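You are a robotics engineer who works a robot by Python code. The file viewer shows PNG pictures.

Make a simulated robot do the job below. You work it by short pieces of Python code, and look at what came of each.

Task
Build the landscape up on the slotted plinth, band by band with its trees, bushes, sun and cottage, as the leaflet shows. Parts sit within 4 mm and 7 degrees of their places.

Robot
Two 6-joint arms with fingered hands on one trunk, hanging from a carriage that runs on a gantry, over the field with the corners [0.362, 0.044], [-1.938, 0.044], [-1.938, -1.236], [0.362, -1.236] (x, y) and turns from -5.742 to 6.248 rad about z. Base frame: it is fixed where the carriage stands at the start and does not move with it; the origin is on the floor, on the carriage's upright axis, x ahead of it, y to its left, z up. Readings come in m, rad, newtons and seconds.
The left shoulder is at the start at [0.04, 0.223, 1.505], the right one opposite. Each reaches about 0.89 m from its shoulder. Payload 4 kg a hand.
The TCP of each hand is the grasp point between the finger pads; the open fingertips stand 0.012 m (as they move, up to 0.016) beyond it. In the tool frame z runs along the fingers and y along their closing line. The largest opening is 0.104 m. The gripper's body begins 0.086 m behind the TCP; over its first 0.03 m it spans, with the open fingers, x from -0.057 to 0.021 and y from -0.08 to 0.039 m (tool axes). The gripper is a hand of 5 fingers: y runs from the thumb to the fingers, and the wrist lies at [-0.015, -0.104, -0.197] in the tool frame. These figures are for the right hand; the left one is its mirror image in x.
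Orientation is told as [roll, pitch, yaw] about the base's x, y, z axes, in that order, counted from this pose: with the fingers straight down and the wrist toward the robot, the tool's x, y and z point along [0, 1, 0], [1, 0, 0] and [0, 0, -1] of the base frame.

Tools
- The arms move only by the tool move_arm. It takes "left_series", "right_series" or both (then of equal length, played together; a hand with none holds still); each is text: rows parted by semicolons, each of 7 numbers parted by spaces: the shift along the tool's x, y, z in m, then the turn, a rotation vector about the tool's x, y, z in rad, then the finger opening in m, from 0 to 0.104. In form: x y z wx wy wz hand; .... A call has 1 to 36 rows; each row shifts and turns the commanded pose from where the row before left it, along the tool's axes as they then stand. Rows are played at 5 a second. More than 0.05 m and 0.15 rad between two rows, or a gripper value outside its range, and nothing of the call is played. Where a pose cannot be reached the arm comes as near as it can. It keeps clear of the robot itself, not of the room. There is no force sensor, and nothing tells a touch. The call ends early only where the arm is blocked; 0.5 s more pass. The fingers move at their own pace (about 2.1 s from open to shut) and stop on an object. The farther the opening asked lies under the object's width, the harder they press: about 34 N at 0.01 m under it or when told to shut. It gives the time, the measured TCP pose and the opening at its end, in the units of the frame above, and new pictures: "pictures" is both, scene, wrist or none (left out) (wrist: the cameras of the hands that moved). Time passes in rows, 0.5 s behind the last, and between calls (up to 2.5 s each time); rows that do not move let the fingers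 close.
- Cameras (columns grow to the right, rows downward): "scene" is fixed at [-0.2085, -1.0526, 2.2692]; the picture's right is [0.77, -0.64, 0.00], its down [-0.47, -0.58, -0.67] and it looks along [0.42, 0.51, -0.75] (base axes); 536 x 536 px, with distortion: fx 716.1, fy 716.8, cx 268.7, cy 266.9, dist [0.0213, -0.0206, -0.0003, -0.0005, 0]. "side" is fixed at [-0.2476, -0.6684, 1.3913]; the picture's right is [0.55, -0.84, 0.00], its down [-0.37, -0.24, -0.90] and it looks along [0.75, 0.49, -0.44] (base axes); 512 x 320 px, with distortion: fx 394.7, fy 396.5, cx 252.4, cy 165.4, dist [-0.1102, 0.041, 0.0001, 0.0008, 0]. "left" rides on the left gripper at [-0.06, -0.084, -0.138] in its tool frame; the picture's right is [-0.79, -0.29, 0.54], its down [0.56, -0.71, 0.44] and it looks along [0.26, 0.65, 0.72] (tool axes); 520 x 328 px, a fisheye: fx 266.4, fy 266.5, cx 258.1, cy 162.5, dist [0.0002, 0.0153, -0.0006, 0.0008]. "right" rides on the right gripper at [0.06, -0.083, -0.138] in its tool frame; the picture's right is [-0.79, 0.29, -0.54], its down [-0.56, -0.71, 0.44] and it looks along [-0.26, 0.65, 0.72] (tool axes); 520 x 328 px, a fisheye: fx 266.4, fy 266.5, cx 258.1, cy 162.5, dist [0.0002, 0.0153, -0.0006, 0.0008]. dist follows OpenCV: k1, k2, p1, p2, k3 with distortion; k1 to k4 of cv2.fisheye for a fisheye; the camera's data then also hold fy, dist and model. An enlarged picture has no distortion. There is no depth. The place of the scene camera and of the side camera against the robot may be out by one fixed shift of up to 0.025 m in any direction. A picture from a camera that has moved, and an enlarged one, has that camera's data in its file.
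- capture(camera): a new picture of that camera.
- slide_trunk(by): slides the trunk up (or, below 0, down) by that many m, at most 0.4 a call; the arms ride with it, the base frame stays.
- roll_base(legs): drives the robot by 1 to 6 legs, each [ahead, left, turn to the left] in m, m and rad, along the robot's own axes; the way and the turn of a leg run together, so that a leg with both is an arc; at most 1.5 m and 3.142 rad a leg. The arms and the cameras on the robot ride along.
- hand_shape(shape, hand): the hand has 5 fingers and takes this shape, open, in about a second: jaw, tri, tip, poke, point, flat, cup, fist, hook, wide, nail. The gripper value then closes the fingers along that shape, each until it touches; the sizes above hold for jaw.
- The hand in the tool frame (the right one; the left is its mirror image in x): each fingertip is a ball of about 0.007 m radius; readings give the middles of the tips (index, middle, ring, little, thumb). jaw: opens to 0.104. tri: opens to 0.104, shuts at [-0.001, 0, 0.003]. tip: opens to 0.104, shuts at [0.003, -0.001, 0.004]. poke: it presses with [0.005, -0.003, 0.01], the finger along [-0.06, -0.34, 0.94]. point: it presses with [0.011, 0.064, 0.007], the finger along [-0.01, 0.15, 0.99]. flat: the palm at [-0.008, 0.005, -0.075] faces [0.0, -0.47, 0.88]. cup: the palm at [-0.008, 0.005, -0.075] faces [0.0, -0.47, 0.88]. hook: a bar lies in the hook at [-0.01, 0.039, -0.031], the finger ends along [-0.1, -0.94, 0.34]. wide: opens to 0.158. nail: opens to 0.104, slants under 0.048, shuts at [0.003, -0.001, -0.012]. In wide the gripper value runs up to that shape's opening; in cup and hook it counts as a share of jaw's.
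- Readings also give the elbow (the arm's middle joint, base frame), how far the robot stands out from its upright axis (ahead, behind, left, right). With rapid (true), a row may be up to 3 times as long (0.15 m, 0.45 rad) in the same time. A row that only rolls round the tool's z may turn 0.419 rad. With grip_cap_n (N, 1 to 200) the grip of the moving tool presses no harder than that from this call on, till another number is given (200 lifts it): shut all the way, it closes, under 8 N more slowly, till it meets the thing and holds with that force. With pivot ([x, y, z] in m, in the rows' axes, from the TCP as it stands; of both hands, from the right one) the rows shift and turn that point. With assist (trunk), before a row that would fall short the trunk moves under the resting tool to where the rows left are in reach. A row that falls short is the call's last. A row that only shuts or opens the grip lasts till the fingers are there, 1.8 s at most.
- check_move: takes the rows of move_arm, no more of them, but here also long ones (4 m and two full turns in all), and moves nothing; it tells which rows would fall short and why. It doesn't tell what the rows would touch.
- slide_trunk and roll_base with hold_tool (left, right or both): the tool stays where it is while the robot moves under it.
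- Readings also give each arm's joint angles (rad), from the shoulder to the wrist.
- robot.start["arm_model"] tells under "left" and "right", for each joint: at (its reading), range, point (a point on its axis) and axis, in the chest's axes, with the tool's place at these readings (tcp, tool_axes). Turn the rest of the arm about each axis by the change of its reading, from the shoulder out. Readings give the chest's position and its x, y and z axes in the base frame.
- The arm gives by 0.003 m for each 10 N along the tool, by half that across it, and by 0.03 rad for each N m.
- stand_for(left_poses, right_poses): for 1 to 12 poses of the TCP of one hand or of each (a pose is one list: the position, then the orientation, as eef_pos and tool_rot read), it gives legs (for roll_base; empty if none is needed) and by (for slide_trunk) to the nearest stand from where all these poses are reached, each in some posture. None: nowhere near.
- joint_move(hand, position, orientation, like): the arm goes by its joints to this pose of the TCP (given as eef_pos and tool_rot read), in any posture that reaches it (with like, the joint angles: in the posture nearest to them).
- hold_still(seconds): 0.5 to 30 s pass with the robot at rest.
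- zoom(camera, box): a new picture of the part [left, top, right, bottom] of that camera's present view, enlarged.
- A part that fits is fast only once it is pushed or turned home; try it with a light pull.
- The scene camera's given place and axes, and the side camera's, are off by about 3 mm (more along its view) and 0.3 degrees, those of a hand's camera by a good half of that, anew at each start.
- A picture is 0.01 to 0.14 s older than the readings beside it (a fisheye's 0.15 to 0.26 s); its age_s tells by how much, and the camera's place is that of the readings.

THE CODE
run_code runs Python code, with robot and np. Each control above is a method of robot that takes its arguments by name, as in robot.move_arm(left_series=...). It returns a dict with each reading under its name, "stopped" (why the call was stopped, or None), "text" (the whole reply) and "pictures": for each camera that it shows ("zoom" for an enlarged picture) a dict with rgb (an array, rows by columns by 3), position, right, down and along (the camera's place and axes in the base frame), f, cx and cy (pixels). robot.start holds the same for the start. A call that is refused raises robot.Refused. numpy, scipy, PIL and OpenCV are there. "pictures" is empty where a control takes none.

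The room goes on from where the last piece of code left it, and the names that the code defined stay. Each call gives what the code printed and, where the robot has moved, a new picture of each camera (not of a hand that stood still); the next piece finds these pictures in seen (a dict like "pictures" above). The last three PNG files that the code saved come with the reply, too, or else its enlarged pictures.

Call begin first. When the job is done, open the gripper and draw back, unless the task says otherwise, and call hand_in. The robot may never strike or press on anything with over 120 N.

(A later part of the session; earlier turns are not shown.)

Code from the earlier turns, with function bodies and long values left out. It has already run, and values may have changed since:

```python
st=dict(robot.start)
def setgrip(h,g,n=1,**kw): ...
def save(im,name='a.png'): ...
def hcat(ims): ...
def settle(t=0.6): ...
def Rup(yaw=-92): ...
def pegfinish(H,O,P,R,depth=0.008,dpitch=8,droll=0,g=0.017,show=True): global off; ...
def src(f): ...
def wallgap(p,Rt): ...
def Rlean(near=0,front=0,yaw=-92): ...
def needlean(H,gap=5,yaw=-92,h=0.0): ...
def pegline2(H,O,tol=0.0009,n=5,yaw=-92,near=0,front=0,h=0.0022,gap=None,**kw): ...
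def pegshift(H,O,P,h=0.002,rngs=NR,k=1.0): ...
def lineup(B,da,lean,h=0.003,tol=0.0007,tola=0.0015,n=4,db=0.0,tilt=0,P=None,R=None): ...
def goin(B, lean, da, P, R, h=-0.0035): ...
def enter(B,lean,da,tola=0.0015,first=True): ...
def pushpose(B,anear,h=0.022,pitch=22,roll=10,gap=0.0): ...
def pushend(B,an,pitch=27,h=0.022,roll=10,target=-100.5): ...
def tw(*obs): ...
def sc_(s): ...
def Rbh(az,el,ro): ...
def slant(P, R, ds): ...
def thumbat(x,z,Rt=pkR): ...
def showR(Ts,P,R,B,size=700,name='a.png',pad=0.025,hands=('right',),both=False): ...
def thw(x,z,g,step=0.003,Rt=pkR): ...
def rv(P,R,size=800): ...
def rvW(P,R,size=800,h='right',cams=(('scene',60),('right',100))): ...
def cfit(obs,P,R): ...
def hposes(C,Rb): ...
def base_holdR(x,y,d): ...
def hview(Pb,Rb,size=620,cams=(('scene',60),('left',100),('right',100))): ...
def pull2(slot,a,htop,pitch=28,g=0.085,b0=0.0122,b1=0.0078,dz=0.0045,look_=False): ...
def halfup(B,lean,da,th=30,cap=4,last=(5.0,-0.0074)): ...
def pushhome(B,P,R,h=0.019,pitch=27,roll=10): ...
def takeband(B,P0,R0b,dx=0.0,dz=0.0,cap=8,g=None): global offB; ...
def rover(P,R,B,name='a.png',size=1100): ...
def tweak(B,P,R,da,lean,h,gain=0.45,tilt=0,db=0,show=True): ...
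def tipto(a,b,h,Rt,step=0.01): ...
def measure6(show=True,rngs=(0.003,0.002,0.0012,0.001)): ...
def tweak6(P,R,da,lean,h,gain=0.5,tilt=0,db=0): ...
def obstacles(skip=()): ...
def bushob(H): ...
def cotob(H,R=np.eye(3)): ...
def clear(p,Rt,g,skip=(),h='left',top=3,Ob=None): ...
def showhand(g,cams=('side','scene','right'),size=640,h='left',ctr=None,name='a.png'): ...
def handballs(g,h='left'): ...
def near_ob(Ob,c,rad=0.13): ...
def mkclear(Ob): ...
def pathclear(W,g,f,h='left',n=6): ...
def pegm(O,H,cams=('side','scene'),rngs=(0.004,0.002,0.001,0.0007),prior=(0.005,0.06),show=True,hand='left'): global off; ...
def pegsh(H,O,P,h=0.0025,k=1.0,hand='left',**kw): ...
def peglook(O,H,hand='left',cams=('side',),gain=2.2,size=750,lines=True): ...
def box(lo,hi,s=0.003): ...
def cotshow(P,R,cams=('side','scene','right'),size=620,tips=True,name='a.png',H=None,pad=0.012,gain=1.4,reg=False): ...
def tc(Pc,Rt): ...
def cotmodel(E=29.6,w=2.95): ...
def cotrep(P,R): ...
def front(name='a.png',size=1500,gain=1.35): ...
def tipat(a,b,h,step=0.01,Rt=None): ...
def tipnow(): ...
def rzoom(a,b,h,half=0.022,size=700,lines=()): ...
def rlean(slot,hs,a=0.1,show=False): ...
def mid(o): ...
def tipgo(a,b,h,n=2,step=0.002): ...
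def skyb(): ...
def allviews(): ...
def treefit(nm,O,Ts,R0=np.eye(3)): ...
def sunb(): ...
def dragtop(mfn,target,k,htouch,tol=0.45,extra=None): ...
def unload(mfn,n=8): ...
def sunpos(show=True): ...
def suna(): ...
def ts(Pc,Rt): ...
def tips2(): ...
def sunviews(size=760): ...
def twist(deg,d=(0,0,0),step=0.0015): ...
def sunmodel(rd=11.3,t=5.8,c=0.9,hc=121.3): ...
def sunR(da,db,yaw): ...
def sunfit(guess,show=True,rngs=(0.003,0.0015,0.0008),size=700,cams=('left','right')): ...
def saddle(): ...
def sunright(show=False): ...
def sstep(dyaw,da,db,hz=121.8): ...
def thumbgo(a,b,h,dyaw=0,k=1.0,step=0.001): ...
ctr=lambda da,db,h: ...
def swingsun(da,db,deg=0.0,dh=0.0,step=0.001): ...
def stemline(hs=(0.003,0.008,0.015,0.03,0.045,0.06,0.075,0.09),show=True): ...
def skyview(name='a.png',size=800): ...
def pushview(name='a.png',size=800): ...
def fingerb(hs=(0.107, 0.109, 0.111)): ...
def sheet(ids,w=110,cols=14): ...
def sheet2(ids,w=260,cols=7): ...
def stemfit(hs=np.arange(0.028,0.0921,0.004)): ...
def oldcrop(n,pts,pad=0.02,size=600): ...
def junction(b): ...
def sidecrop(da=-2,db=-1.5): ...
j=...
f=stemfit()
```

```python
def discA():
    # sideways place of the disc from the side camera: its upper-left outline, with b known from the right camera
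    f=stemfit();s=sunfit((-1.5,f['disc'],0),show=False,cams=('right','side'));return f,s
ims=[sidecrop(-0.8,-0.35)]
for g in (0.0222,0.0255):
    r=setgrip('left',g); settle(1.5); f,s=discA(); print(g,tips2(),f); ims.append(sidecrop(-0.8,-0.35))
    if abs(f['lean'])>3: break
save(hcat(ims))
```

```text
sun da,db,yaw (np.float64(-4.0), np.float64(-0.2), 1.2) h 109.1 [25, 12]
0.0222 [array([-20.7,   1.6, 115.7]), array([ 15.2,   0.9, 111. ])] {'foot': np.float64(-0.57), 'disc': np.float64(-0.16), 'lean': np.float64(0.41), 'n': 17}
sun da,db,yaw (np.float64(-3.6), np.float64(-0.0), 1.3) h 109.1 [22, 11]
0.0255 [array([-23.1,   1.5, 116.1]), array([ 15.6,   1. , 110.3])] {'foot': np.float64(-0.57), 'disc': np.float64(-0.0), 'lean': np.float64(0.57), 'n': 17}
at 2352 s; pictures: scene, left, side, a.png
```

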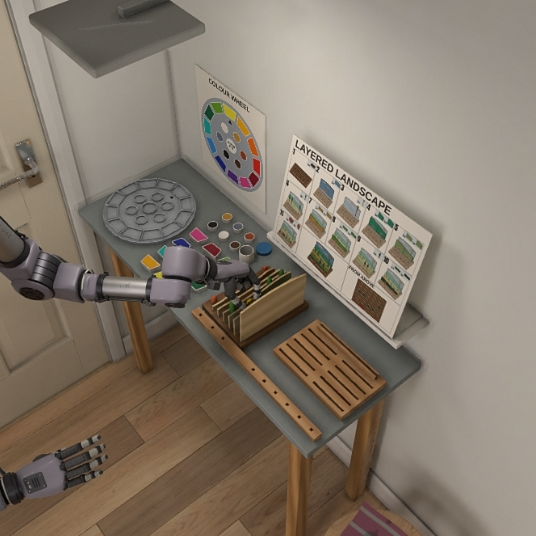

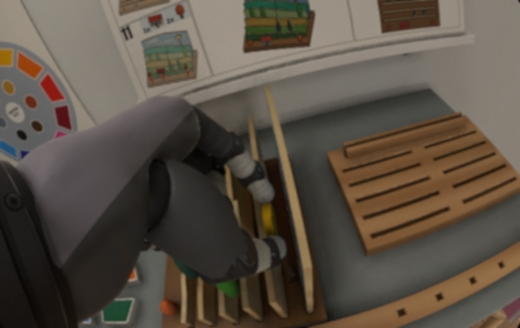

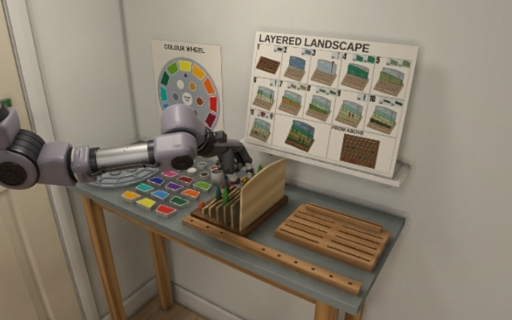

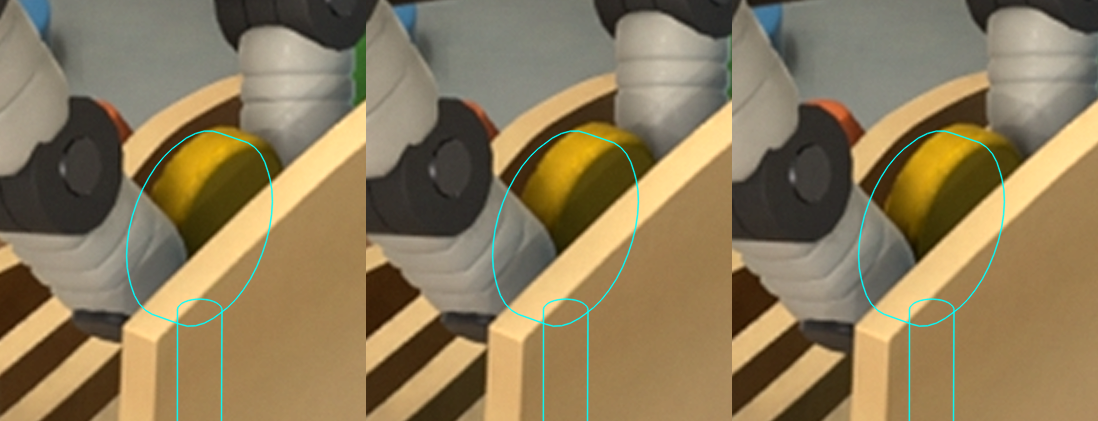

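```python
ims=[]
for k in range(2):
    twist(0,(0.9,0,0),step=0.00015); settle(1.0); f,s=discA(); print(tips2(),f); ims.append(sidecrop(-0.8,-0.35))
    if abs(f['lean'])>2: break
save(hcat(ims))
```

```text
sun da,db,yaw (np.float64(-3.8), np.float64(-0.0), 0.4) h 109.1 [22, 13]
[array([-21.7,   1.2, 115.2]), array([ 17.1,   0.8, 109.4])] {'foot': np.float64(-0.56), 'disc': np.float64(0.0), 'lean': np.float64(0.56), 'n': 17}
sun da,db,yaw (np.float64(-3.6), np.float64(3.1), 7.1) h 109.2 [22, 12]
[array([-22.1,   0.9, 115.3]), array([ 16.7,   0.5, 109.5])] {'foot': np.float64(-0.61), 'disc': np.float64(3.17), 'lean': np.float64(3.78), 'n': 17}
at 2358 s; pictures: scene, side, a.png
```

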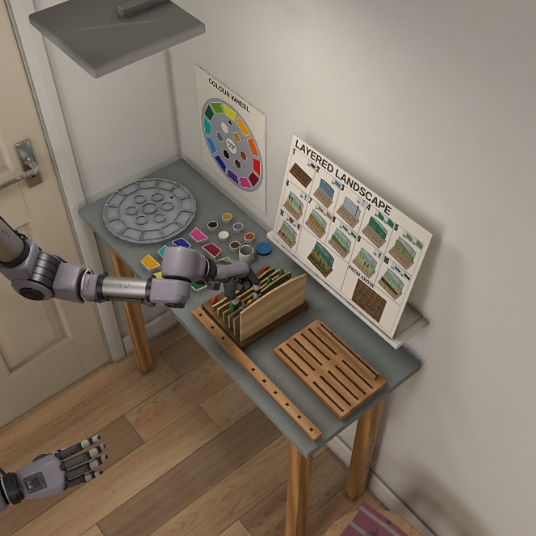

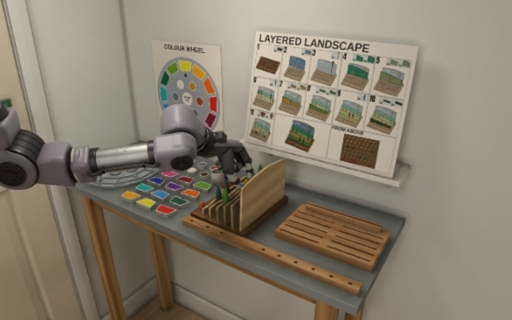

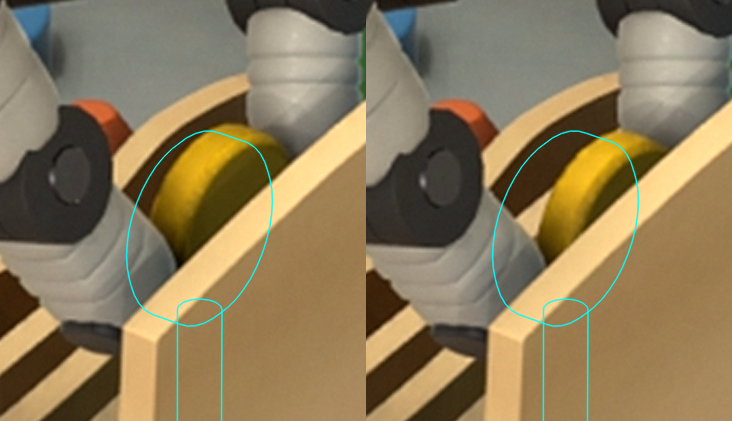

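```python
sg=sunfit((-3.6,3.1,5),show=False,cams=('left','right','side'))
print(tips2(),sunright())
pushview(size=700)
```

```text
sun da,db,yaw (np.float64(-3.8), np.float64(3.1), 2.9) h 109.1 [19, 22, 12]
[array([-22.1,   0.9, 115.3]), array([ 16.7,   0.5, 109.5])] [(2.5, 5.8), (nan, nan)]
at 2358 s; pictures: a.png
```

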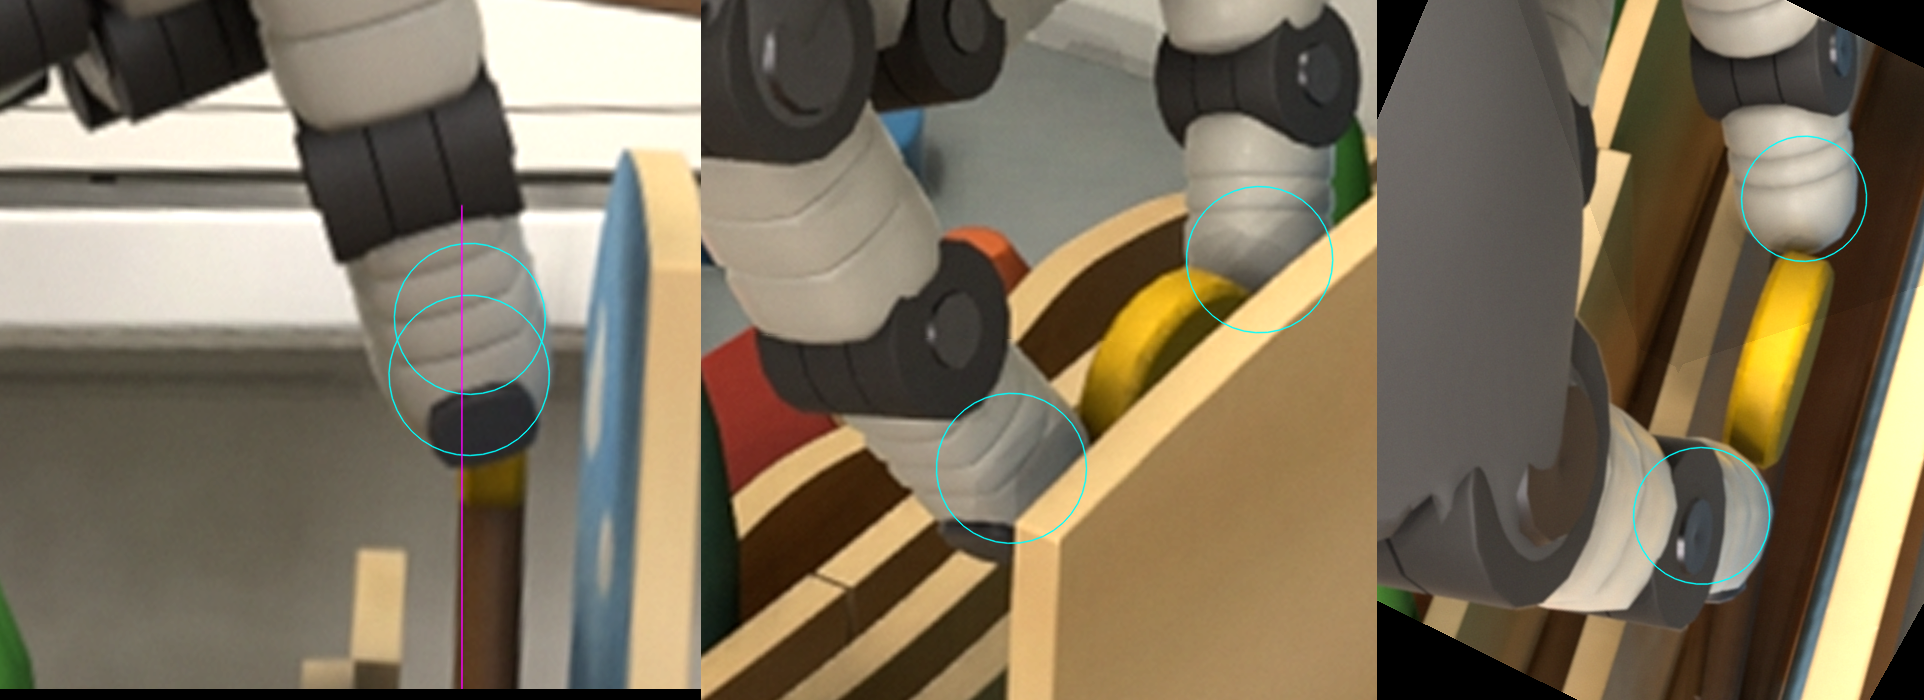

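```python
r=setgrip('left',0.031); settle(1.0); f,s=discA(); print(f)
twist(0,(-0.5,2.8,0.3),step=0.0006)
f,s=discA(); print(tips2(),f,skyb())
pushview(size=700)
```

```text
sun da,db,yaw (np.float64(-3.6), np.float64(3.1), 7.2) h 109.2 [22, 13]
{'foot': np.float64(-0.61), 'disc': np.float64(3.17), 'lean': np.float64(3.78), 'n': 17}
sun da,db,yaw (np.float64(-3.6), np.float64(3.2), 7.1) h 109.1 [22, 12]
[array([-23.4,   3.8, 115.5]), array([ 21.3,   5. , 109.8])] {'foot': np.float64(-0.58), 'disc': np.float64(3.16), 'lean': np.float64(3.74), 'n': 17} 5.8
at 2361 s; pictures: scene, left, side, a.png
```

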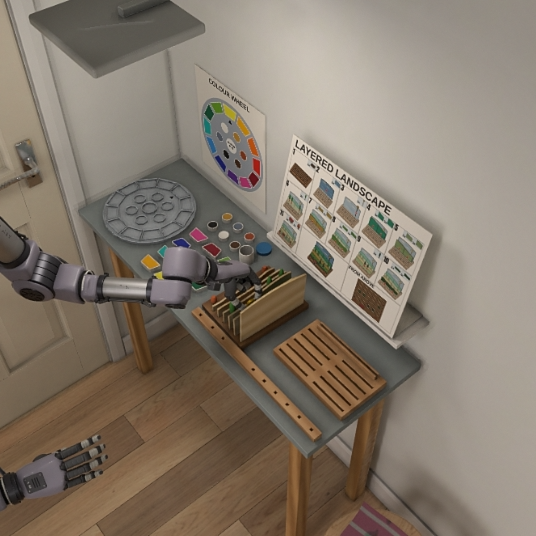

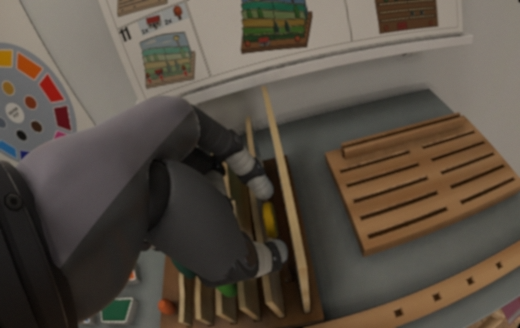

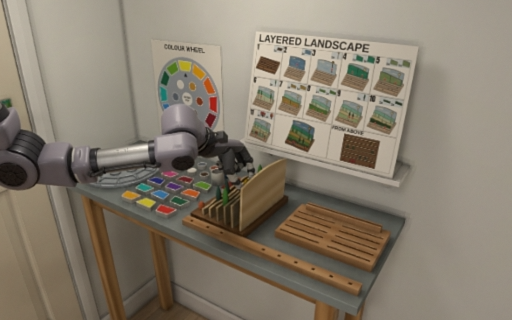

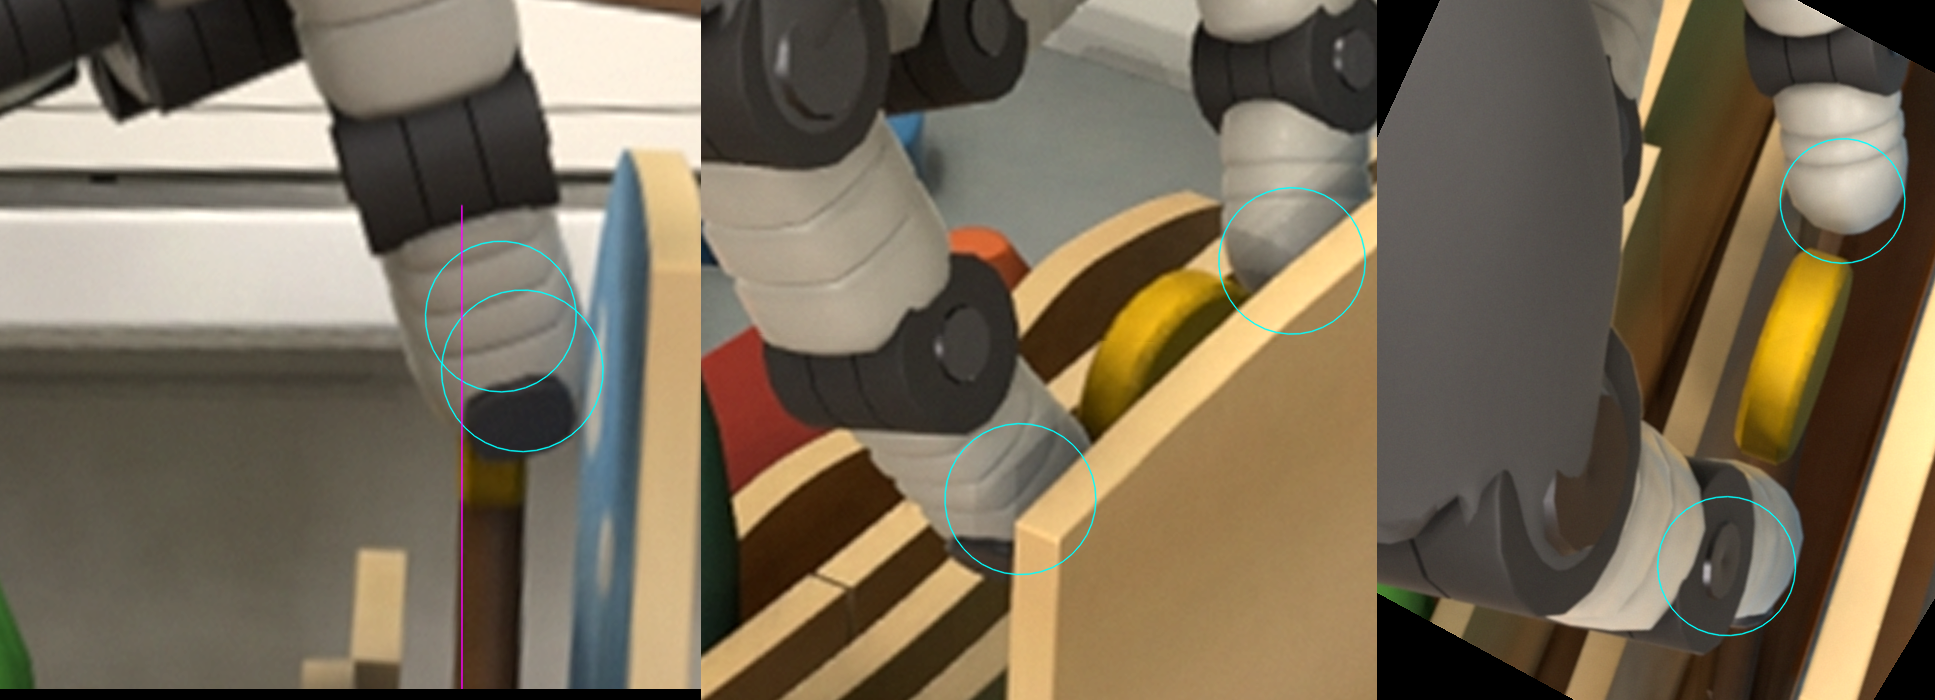

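```python
twist(0,(-1.8,0,0),step=0.0005)
r=setgrip('left',0.0,grip_cap_n=1.5); settle(0.8)
f,s=discA(); print(tips2(),f,junction(f['disc']*0.9))
twist(-2.0,(-1.9-s[0],-0.45-f['disc'],-0.1),step=0.0005)
f,s=discA(); print(tips2(),f,junction(f['disc']*0.9))
pushview(size=700)
```

```text
sun da,db,yaw (np.float64(-5.5), np.float64(3.3), 1.7) h 109.0 [26, 8]
[array([-21.7,   5.8, 115.4]), array([ 12.1,   5.5, 110. ])] {'foot': np.float64(-0.65), 'disc': np.float64(3.33), 'lean': np.float64(3.98), 'n': 17} 98.1
sun da,db,yaw (np.float64(-0.5), np.float64(-1.6), -2.7) h 109.1 [26, 12]
[array([-16. ,   1.3, 115.5]), array([ 16.7,  -0.2, 110.3])] {'foot': np.float64(-0.75), 'disc': np.float64(-1.49), 'lean': np.float64(-0.74), 'n': 17} 98.1
at 2368 s; pictures: scene, left, side, a.png
```

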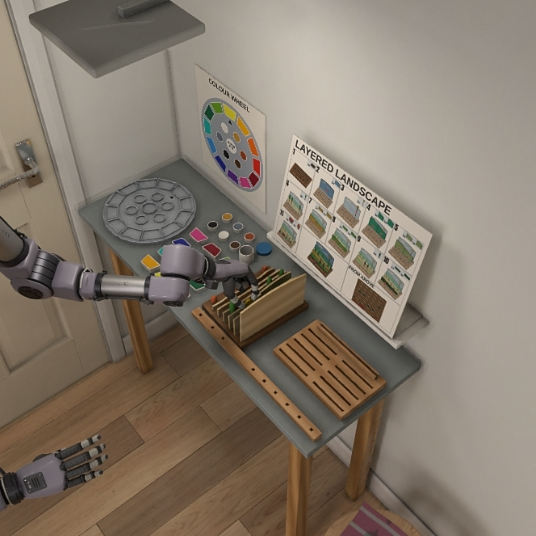

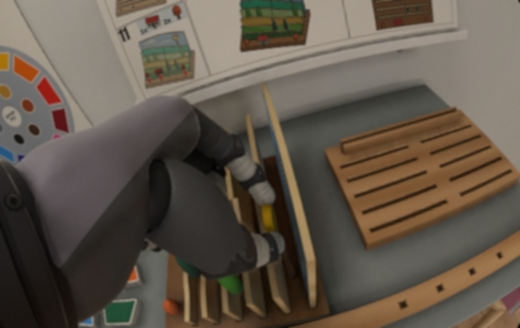

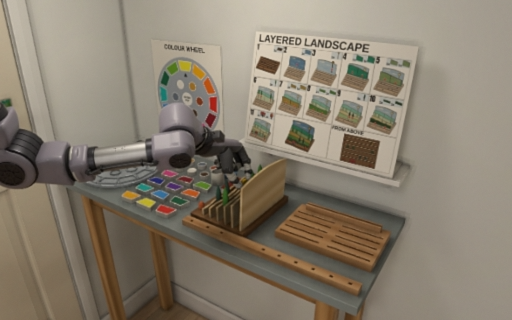

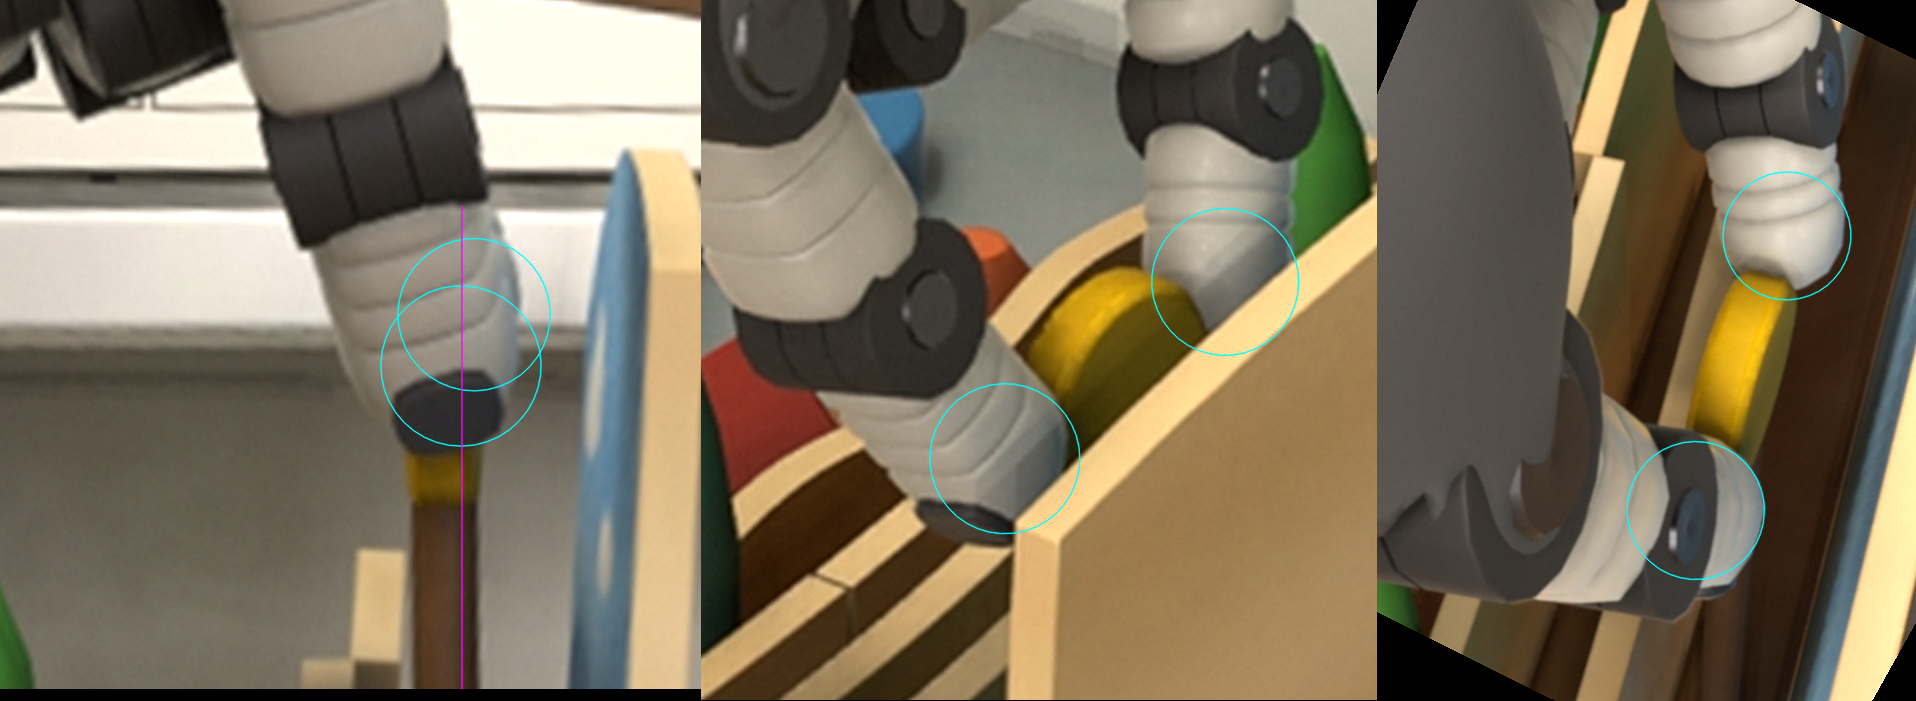

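```python
twist(2.0,(1.3,0.9,0),step=0.0004)
f,s=discA(); print(tips2(),f,junction(f['disc']*0.9))
save(sidecrop(-0.5,-0.45))
```

```text
sun da,db,yaw (np.float64(0.2), np.float64(-1.5), 1.0) h 109.1 [25, 11]
[array([-15.3,   0.4, 114.4]), array([ 17.5,  -0.2, 109.1])] {'foot': np.float64(-0.83), 'disc': np.float64(-1.35), 'lean': np.float64(-0.52), 'n': 17} 98.05
at 2370 s; pictures: scene, side, a.png
```

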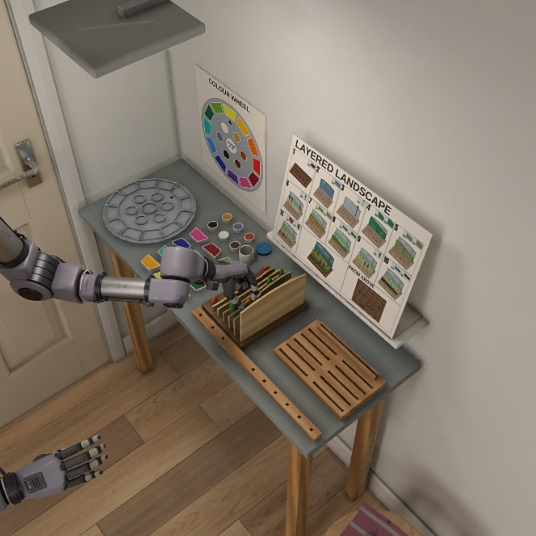

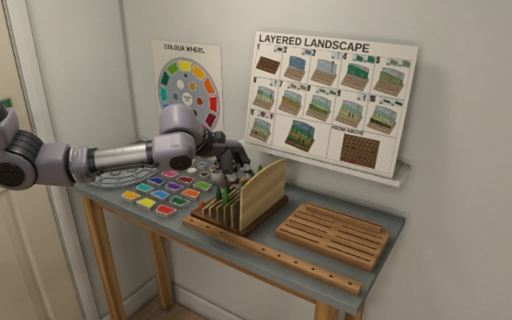

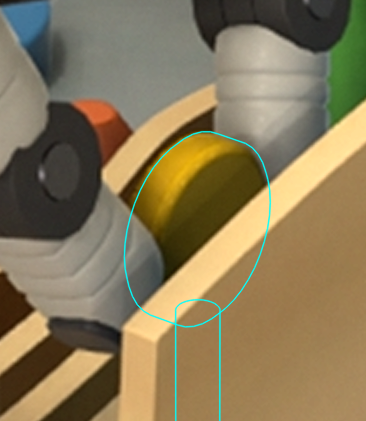

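```python
twist(0,(0.9,0.7,0),step=0.0003)
f,s=discA(); print(tips2(),f,junction(f['disc']*0.9))
ims=[sidecrop(-0.5,-0.55)]
for g in (0.0222,0.0255):
    r=setgrip('left',g); settle(1.5); f,s=discA(); print(g,tips2(),f); ims.append(sidecrop(-0.5,-0.55))
    if abs(f['lean'])>2: break
save(hcat(ims))
```

```text
sun da,db,yaw (np.float64(0.8), np.float64(-0.5), -1.4) h 109.1 [24, 12]
[array([-15.4,  -0.7, 115.1]), array([ 17.4,  -1.3, 109.8])] {'foot': np.float64(-0.8), 'disc': np.float64(-0.41), 'lean': np.float64(0.39), 'n': 17} 98.0
sun da,db,yaw (np.float64(0.8), np.float64(-0.7), -2.1) h 109.1 [25, 13]
0.0222 [array([-17.4,  -0.8, 116.5]), array([ 20.3,  -1.4, 111. ])] {'foot': np.float64(-0.79), 'disc': np.float64(-0.56), 'lean': np.float64(0.23), 'n': 17}
sun da,db,yaw (np.float64(-0.0), np.float64(-0.7), -0.1) h 109.0 [24, 12]
0.0255 [array([-18.7,  -0.8, 116.5]), array([ 21.8,  -1.5, 110.7])] {'foot': np.float64(-0.8), 'disc': np.float64(-0.59), 'lean': np.float64(0.21), 'n': 17}
at 2376 s; pictures: scene, left, side, a.png
```

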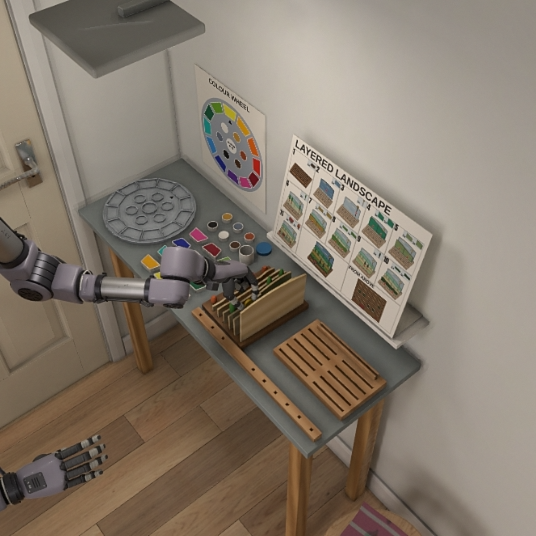

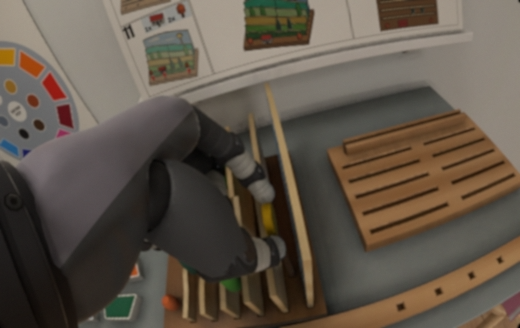

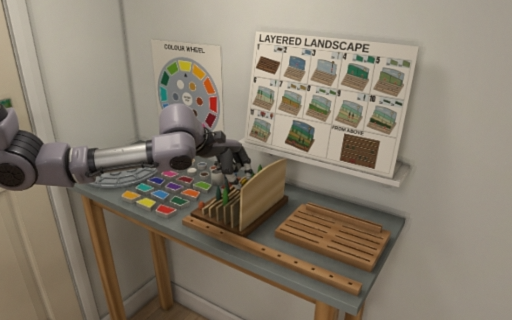

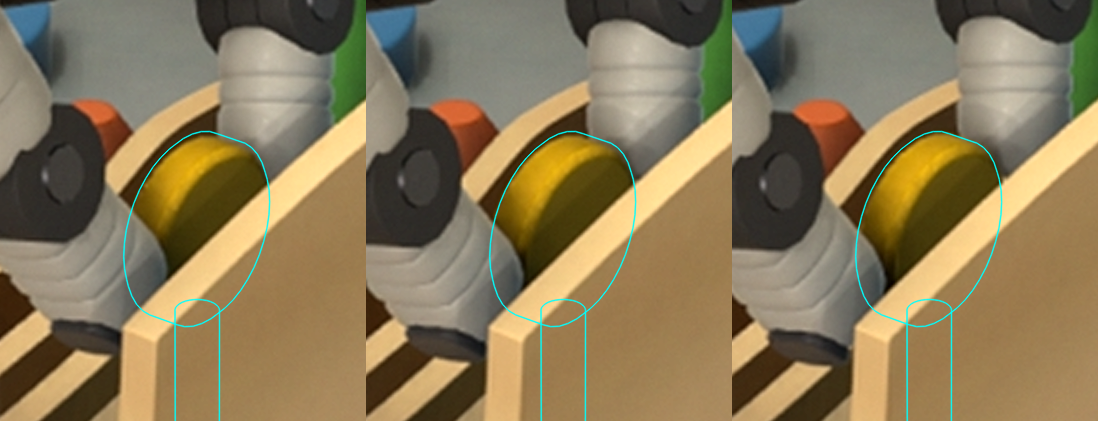

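```python
ims=[sidecrop(-0.5,-0.55)]
for k in range(2):
    twist(0,(-0.8,0,0.1),step=0.0001); settle(2.5); f,s=discA(); print(tips2(),f); ims.append(sidecrop(-0.5,-0.55))
    if abs(f['lean'])>2: break
save(hcat(ims),'b.png'); pushview(size=700)
```

```text
sun da,db,yaw (np.float64(-0.1), np.float64(7.0), -1.5) h 108.9 [37, 11]
[array([-18.1,   0.6, 116.2]), array([ 22.5,  -0.1, 110.4])] {'foot': np.float64(-0.87), 'disc': np.float64(6.95), 'lean': np.float64(7.82), 'n': 14}
at 2381 s; pictures: scene, side, b.png, a.png
```

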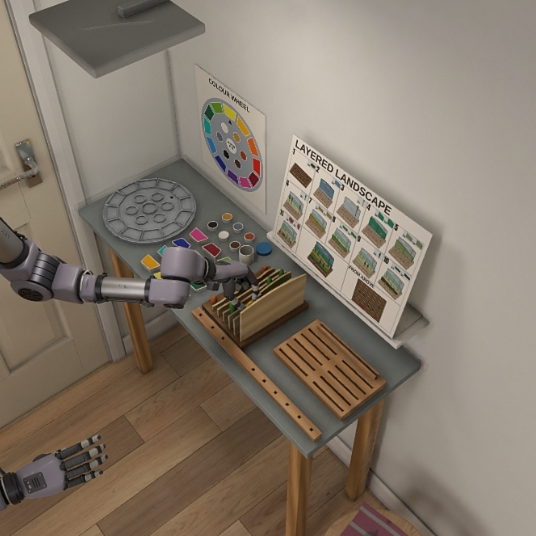

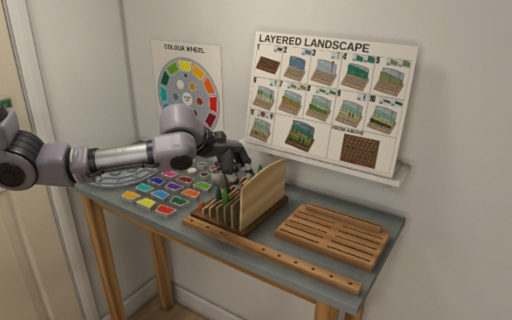

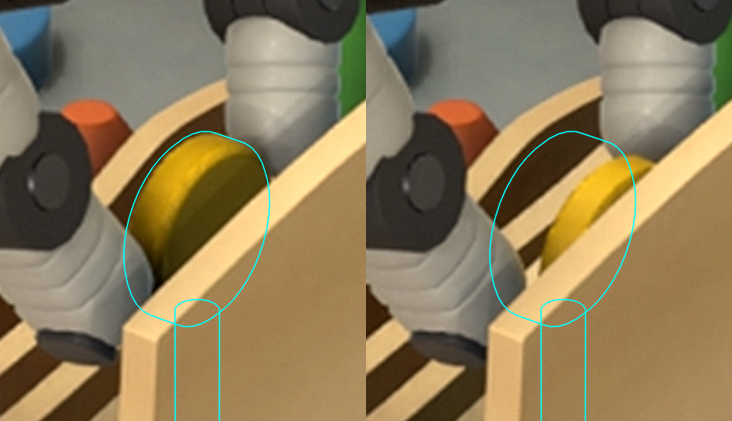

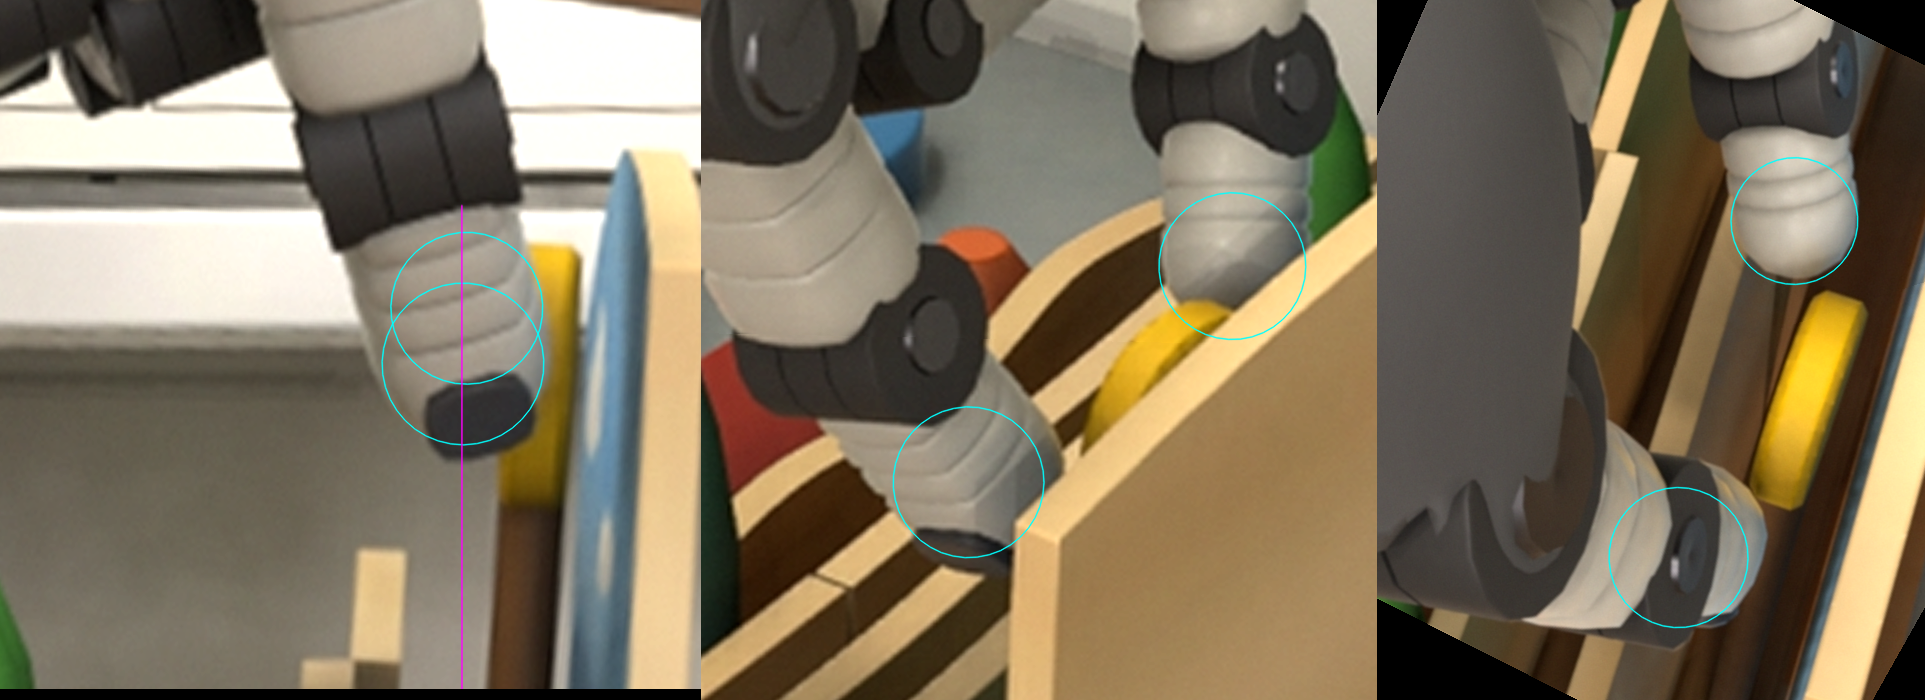

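```python
r=setgrip('left',0.031); settle(0.6)
twist(0,(-1.8,0,0),step=0.0006)
twist(0,(0,4.8,0),step=0.0007)
f,s=discA(); print(tips2(),f,skyb())
pushview(size=700)
```

```text
sun da,db,yaw (np.float64(-2.6), np.float64(7.0), -2.4) h 109.0 [25, 8]
[array([-24.3,   5.1, 114.7]), array([ 21.4,   5.2, 108.7])] {'foot': np.float64(-0.7), 'disc': np.float64(6.79), 'lean': np.float64(7.49), 'n': 14} 5.9
at 2386 s; pictures: scene, left, side, a.png
```

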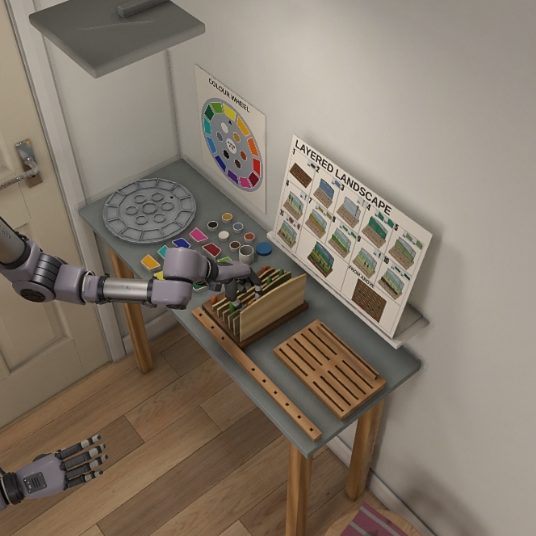

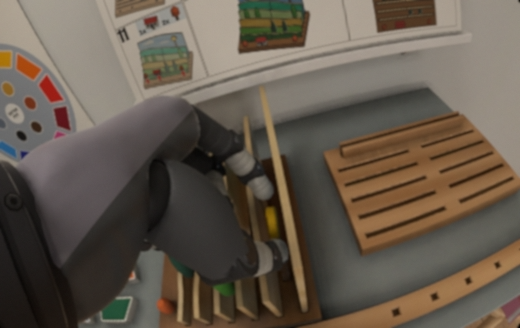

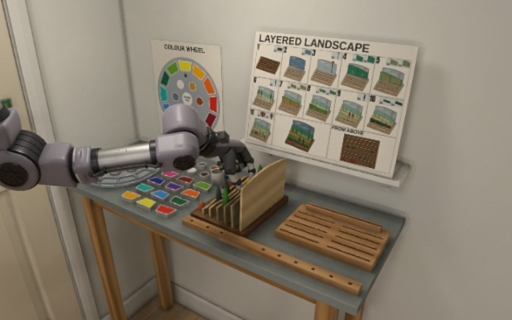

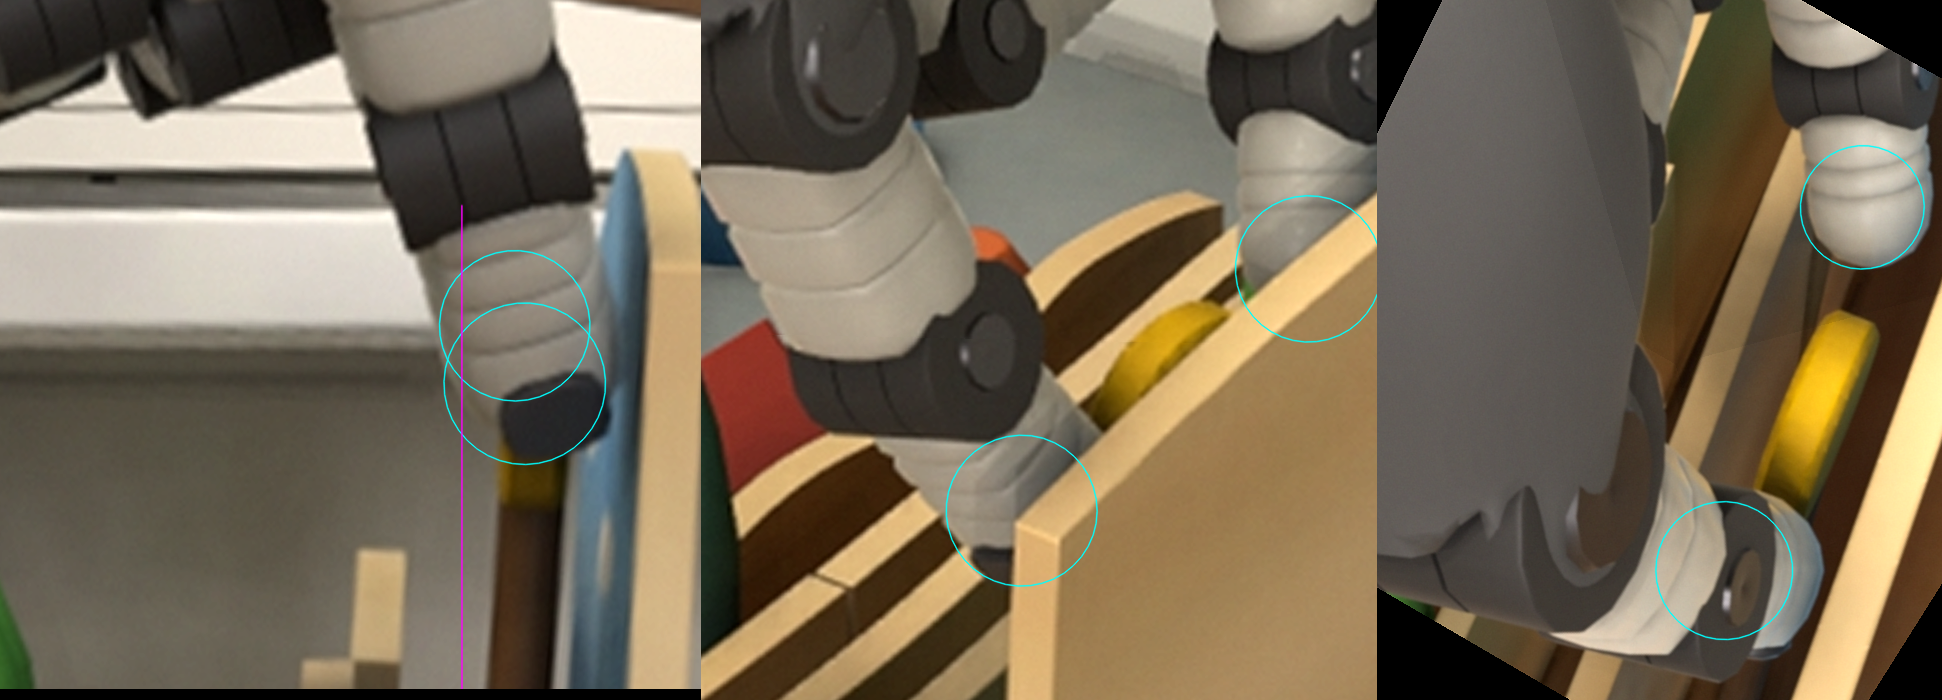

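```python
twist(0,(1.6,-0.5,0.4),step=0.0005)
r=setgrip('left',0.0,grip_cap_n=1.5); settle(0.8)
f=stemfit(); print(tips2(),f,junction(f['disc']*0.9),st['left_opening'])
m,_=saddle()
swingsun(7.2-m[0],-1.5,dh=-0.5,step=0.0007)
f=stemfit(); j=junction(f['disc']*0.9); print(tips2(),f,j,skyb())
if j>98.0:
    twist(0,(0,0,-(j-97.6)-0.3),step=0.0004); f=stemfit(); j=junction(f['disc']*0.9); print('planted',tips2(),f,j)
pushview(size=700)
```

```text
[array([-15.2,   6.4, 117. ]), array([ 14.1,   4.3, 112.4])] {'foot': np.float64(16.46), 'disc': np.float64(-16.71), 'lean': np.float64(-33.17), 'n': 13} 101.3 0.0163
[array([ -2.1,   4. , 114.6]), array([ 19.5,   1.9, 111.9])] {'foot': np.float64(14.23), 'disc': np.float64(-17.57), 'lean': np.float64(-31.8), 'n': 12} 96.85 6.8
at 2393 s; pictures: scene, left, side, a.png
```

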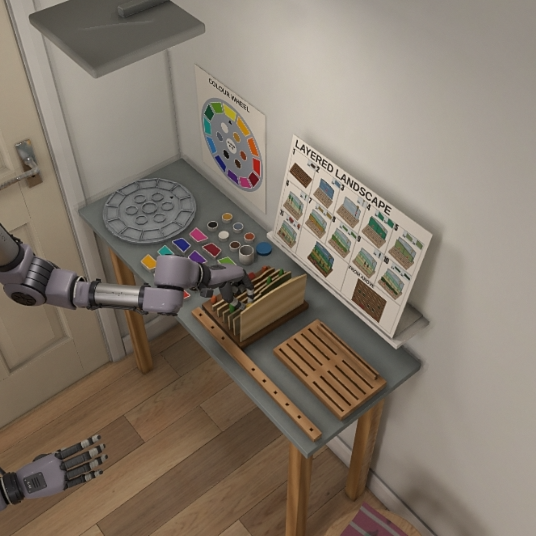

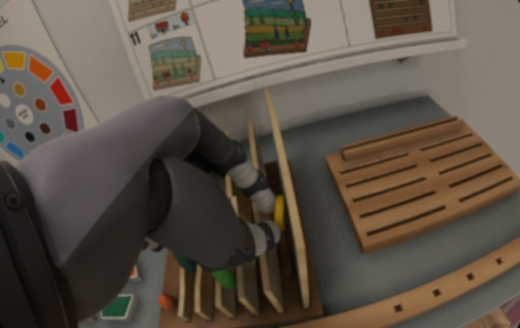

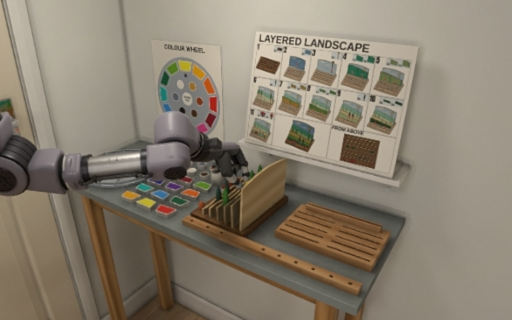

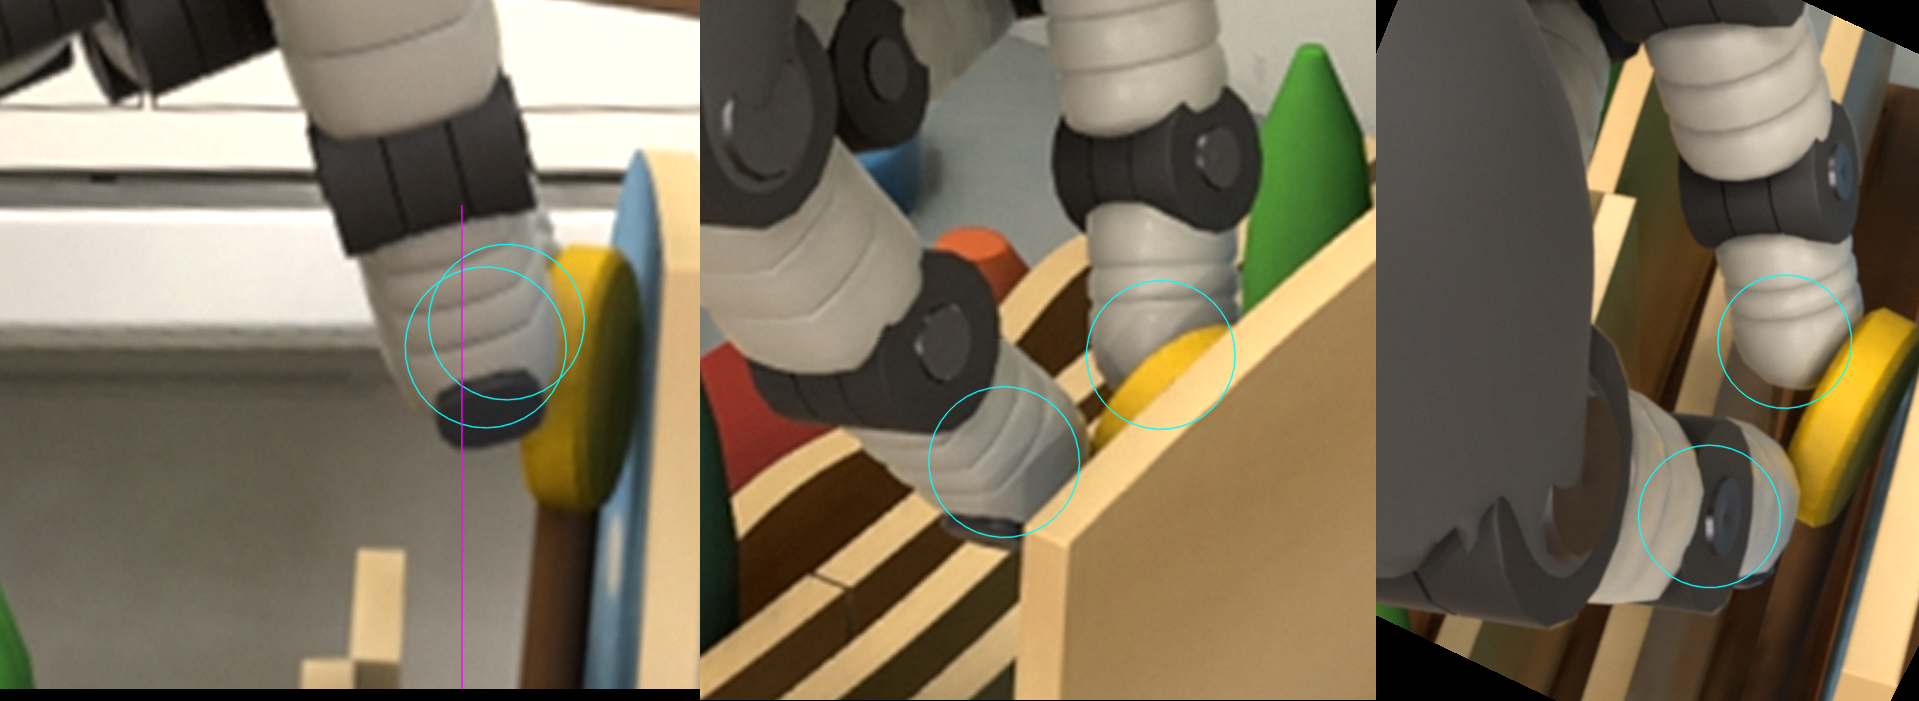

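```python
r=setgrip('left',0.008); settle(0.8); print(tips2(),skyb())
twist(0,(0,-3.0,0),step=0.0003); print(tips2(),skyb(),sunright())
twist(0,(0,-5.0,0),step=0.0005); print(tips2(),skyb(),sunright())
pushview(size=700)
```

```text
[array([ -2.1,   4. , 114.6]), array([ 19.5,   1.9, 111.9])] 6.8
[array([ -3.7,   0.5, 115.2]), array([ 19.8,  -0.4, 110.3])] 5.8 [(7.3, 5.2), (9.6, 8.0)]
[array([ -4.3,  -4.9, 115. ]), array([ 19.2,  -5.7, 110.1])] 5.9 [(7.3, 5.0), (8.6, 9.9)]
at 2400 s; pictures: scene, left, side, a.png
```

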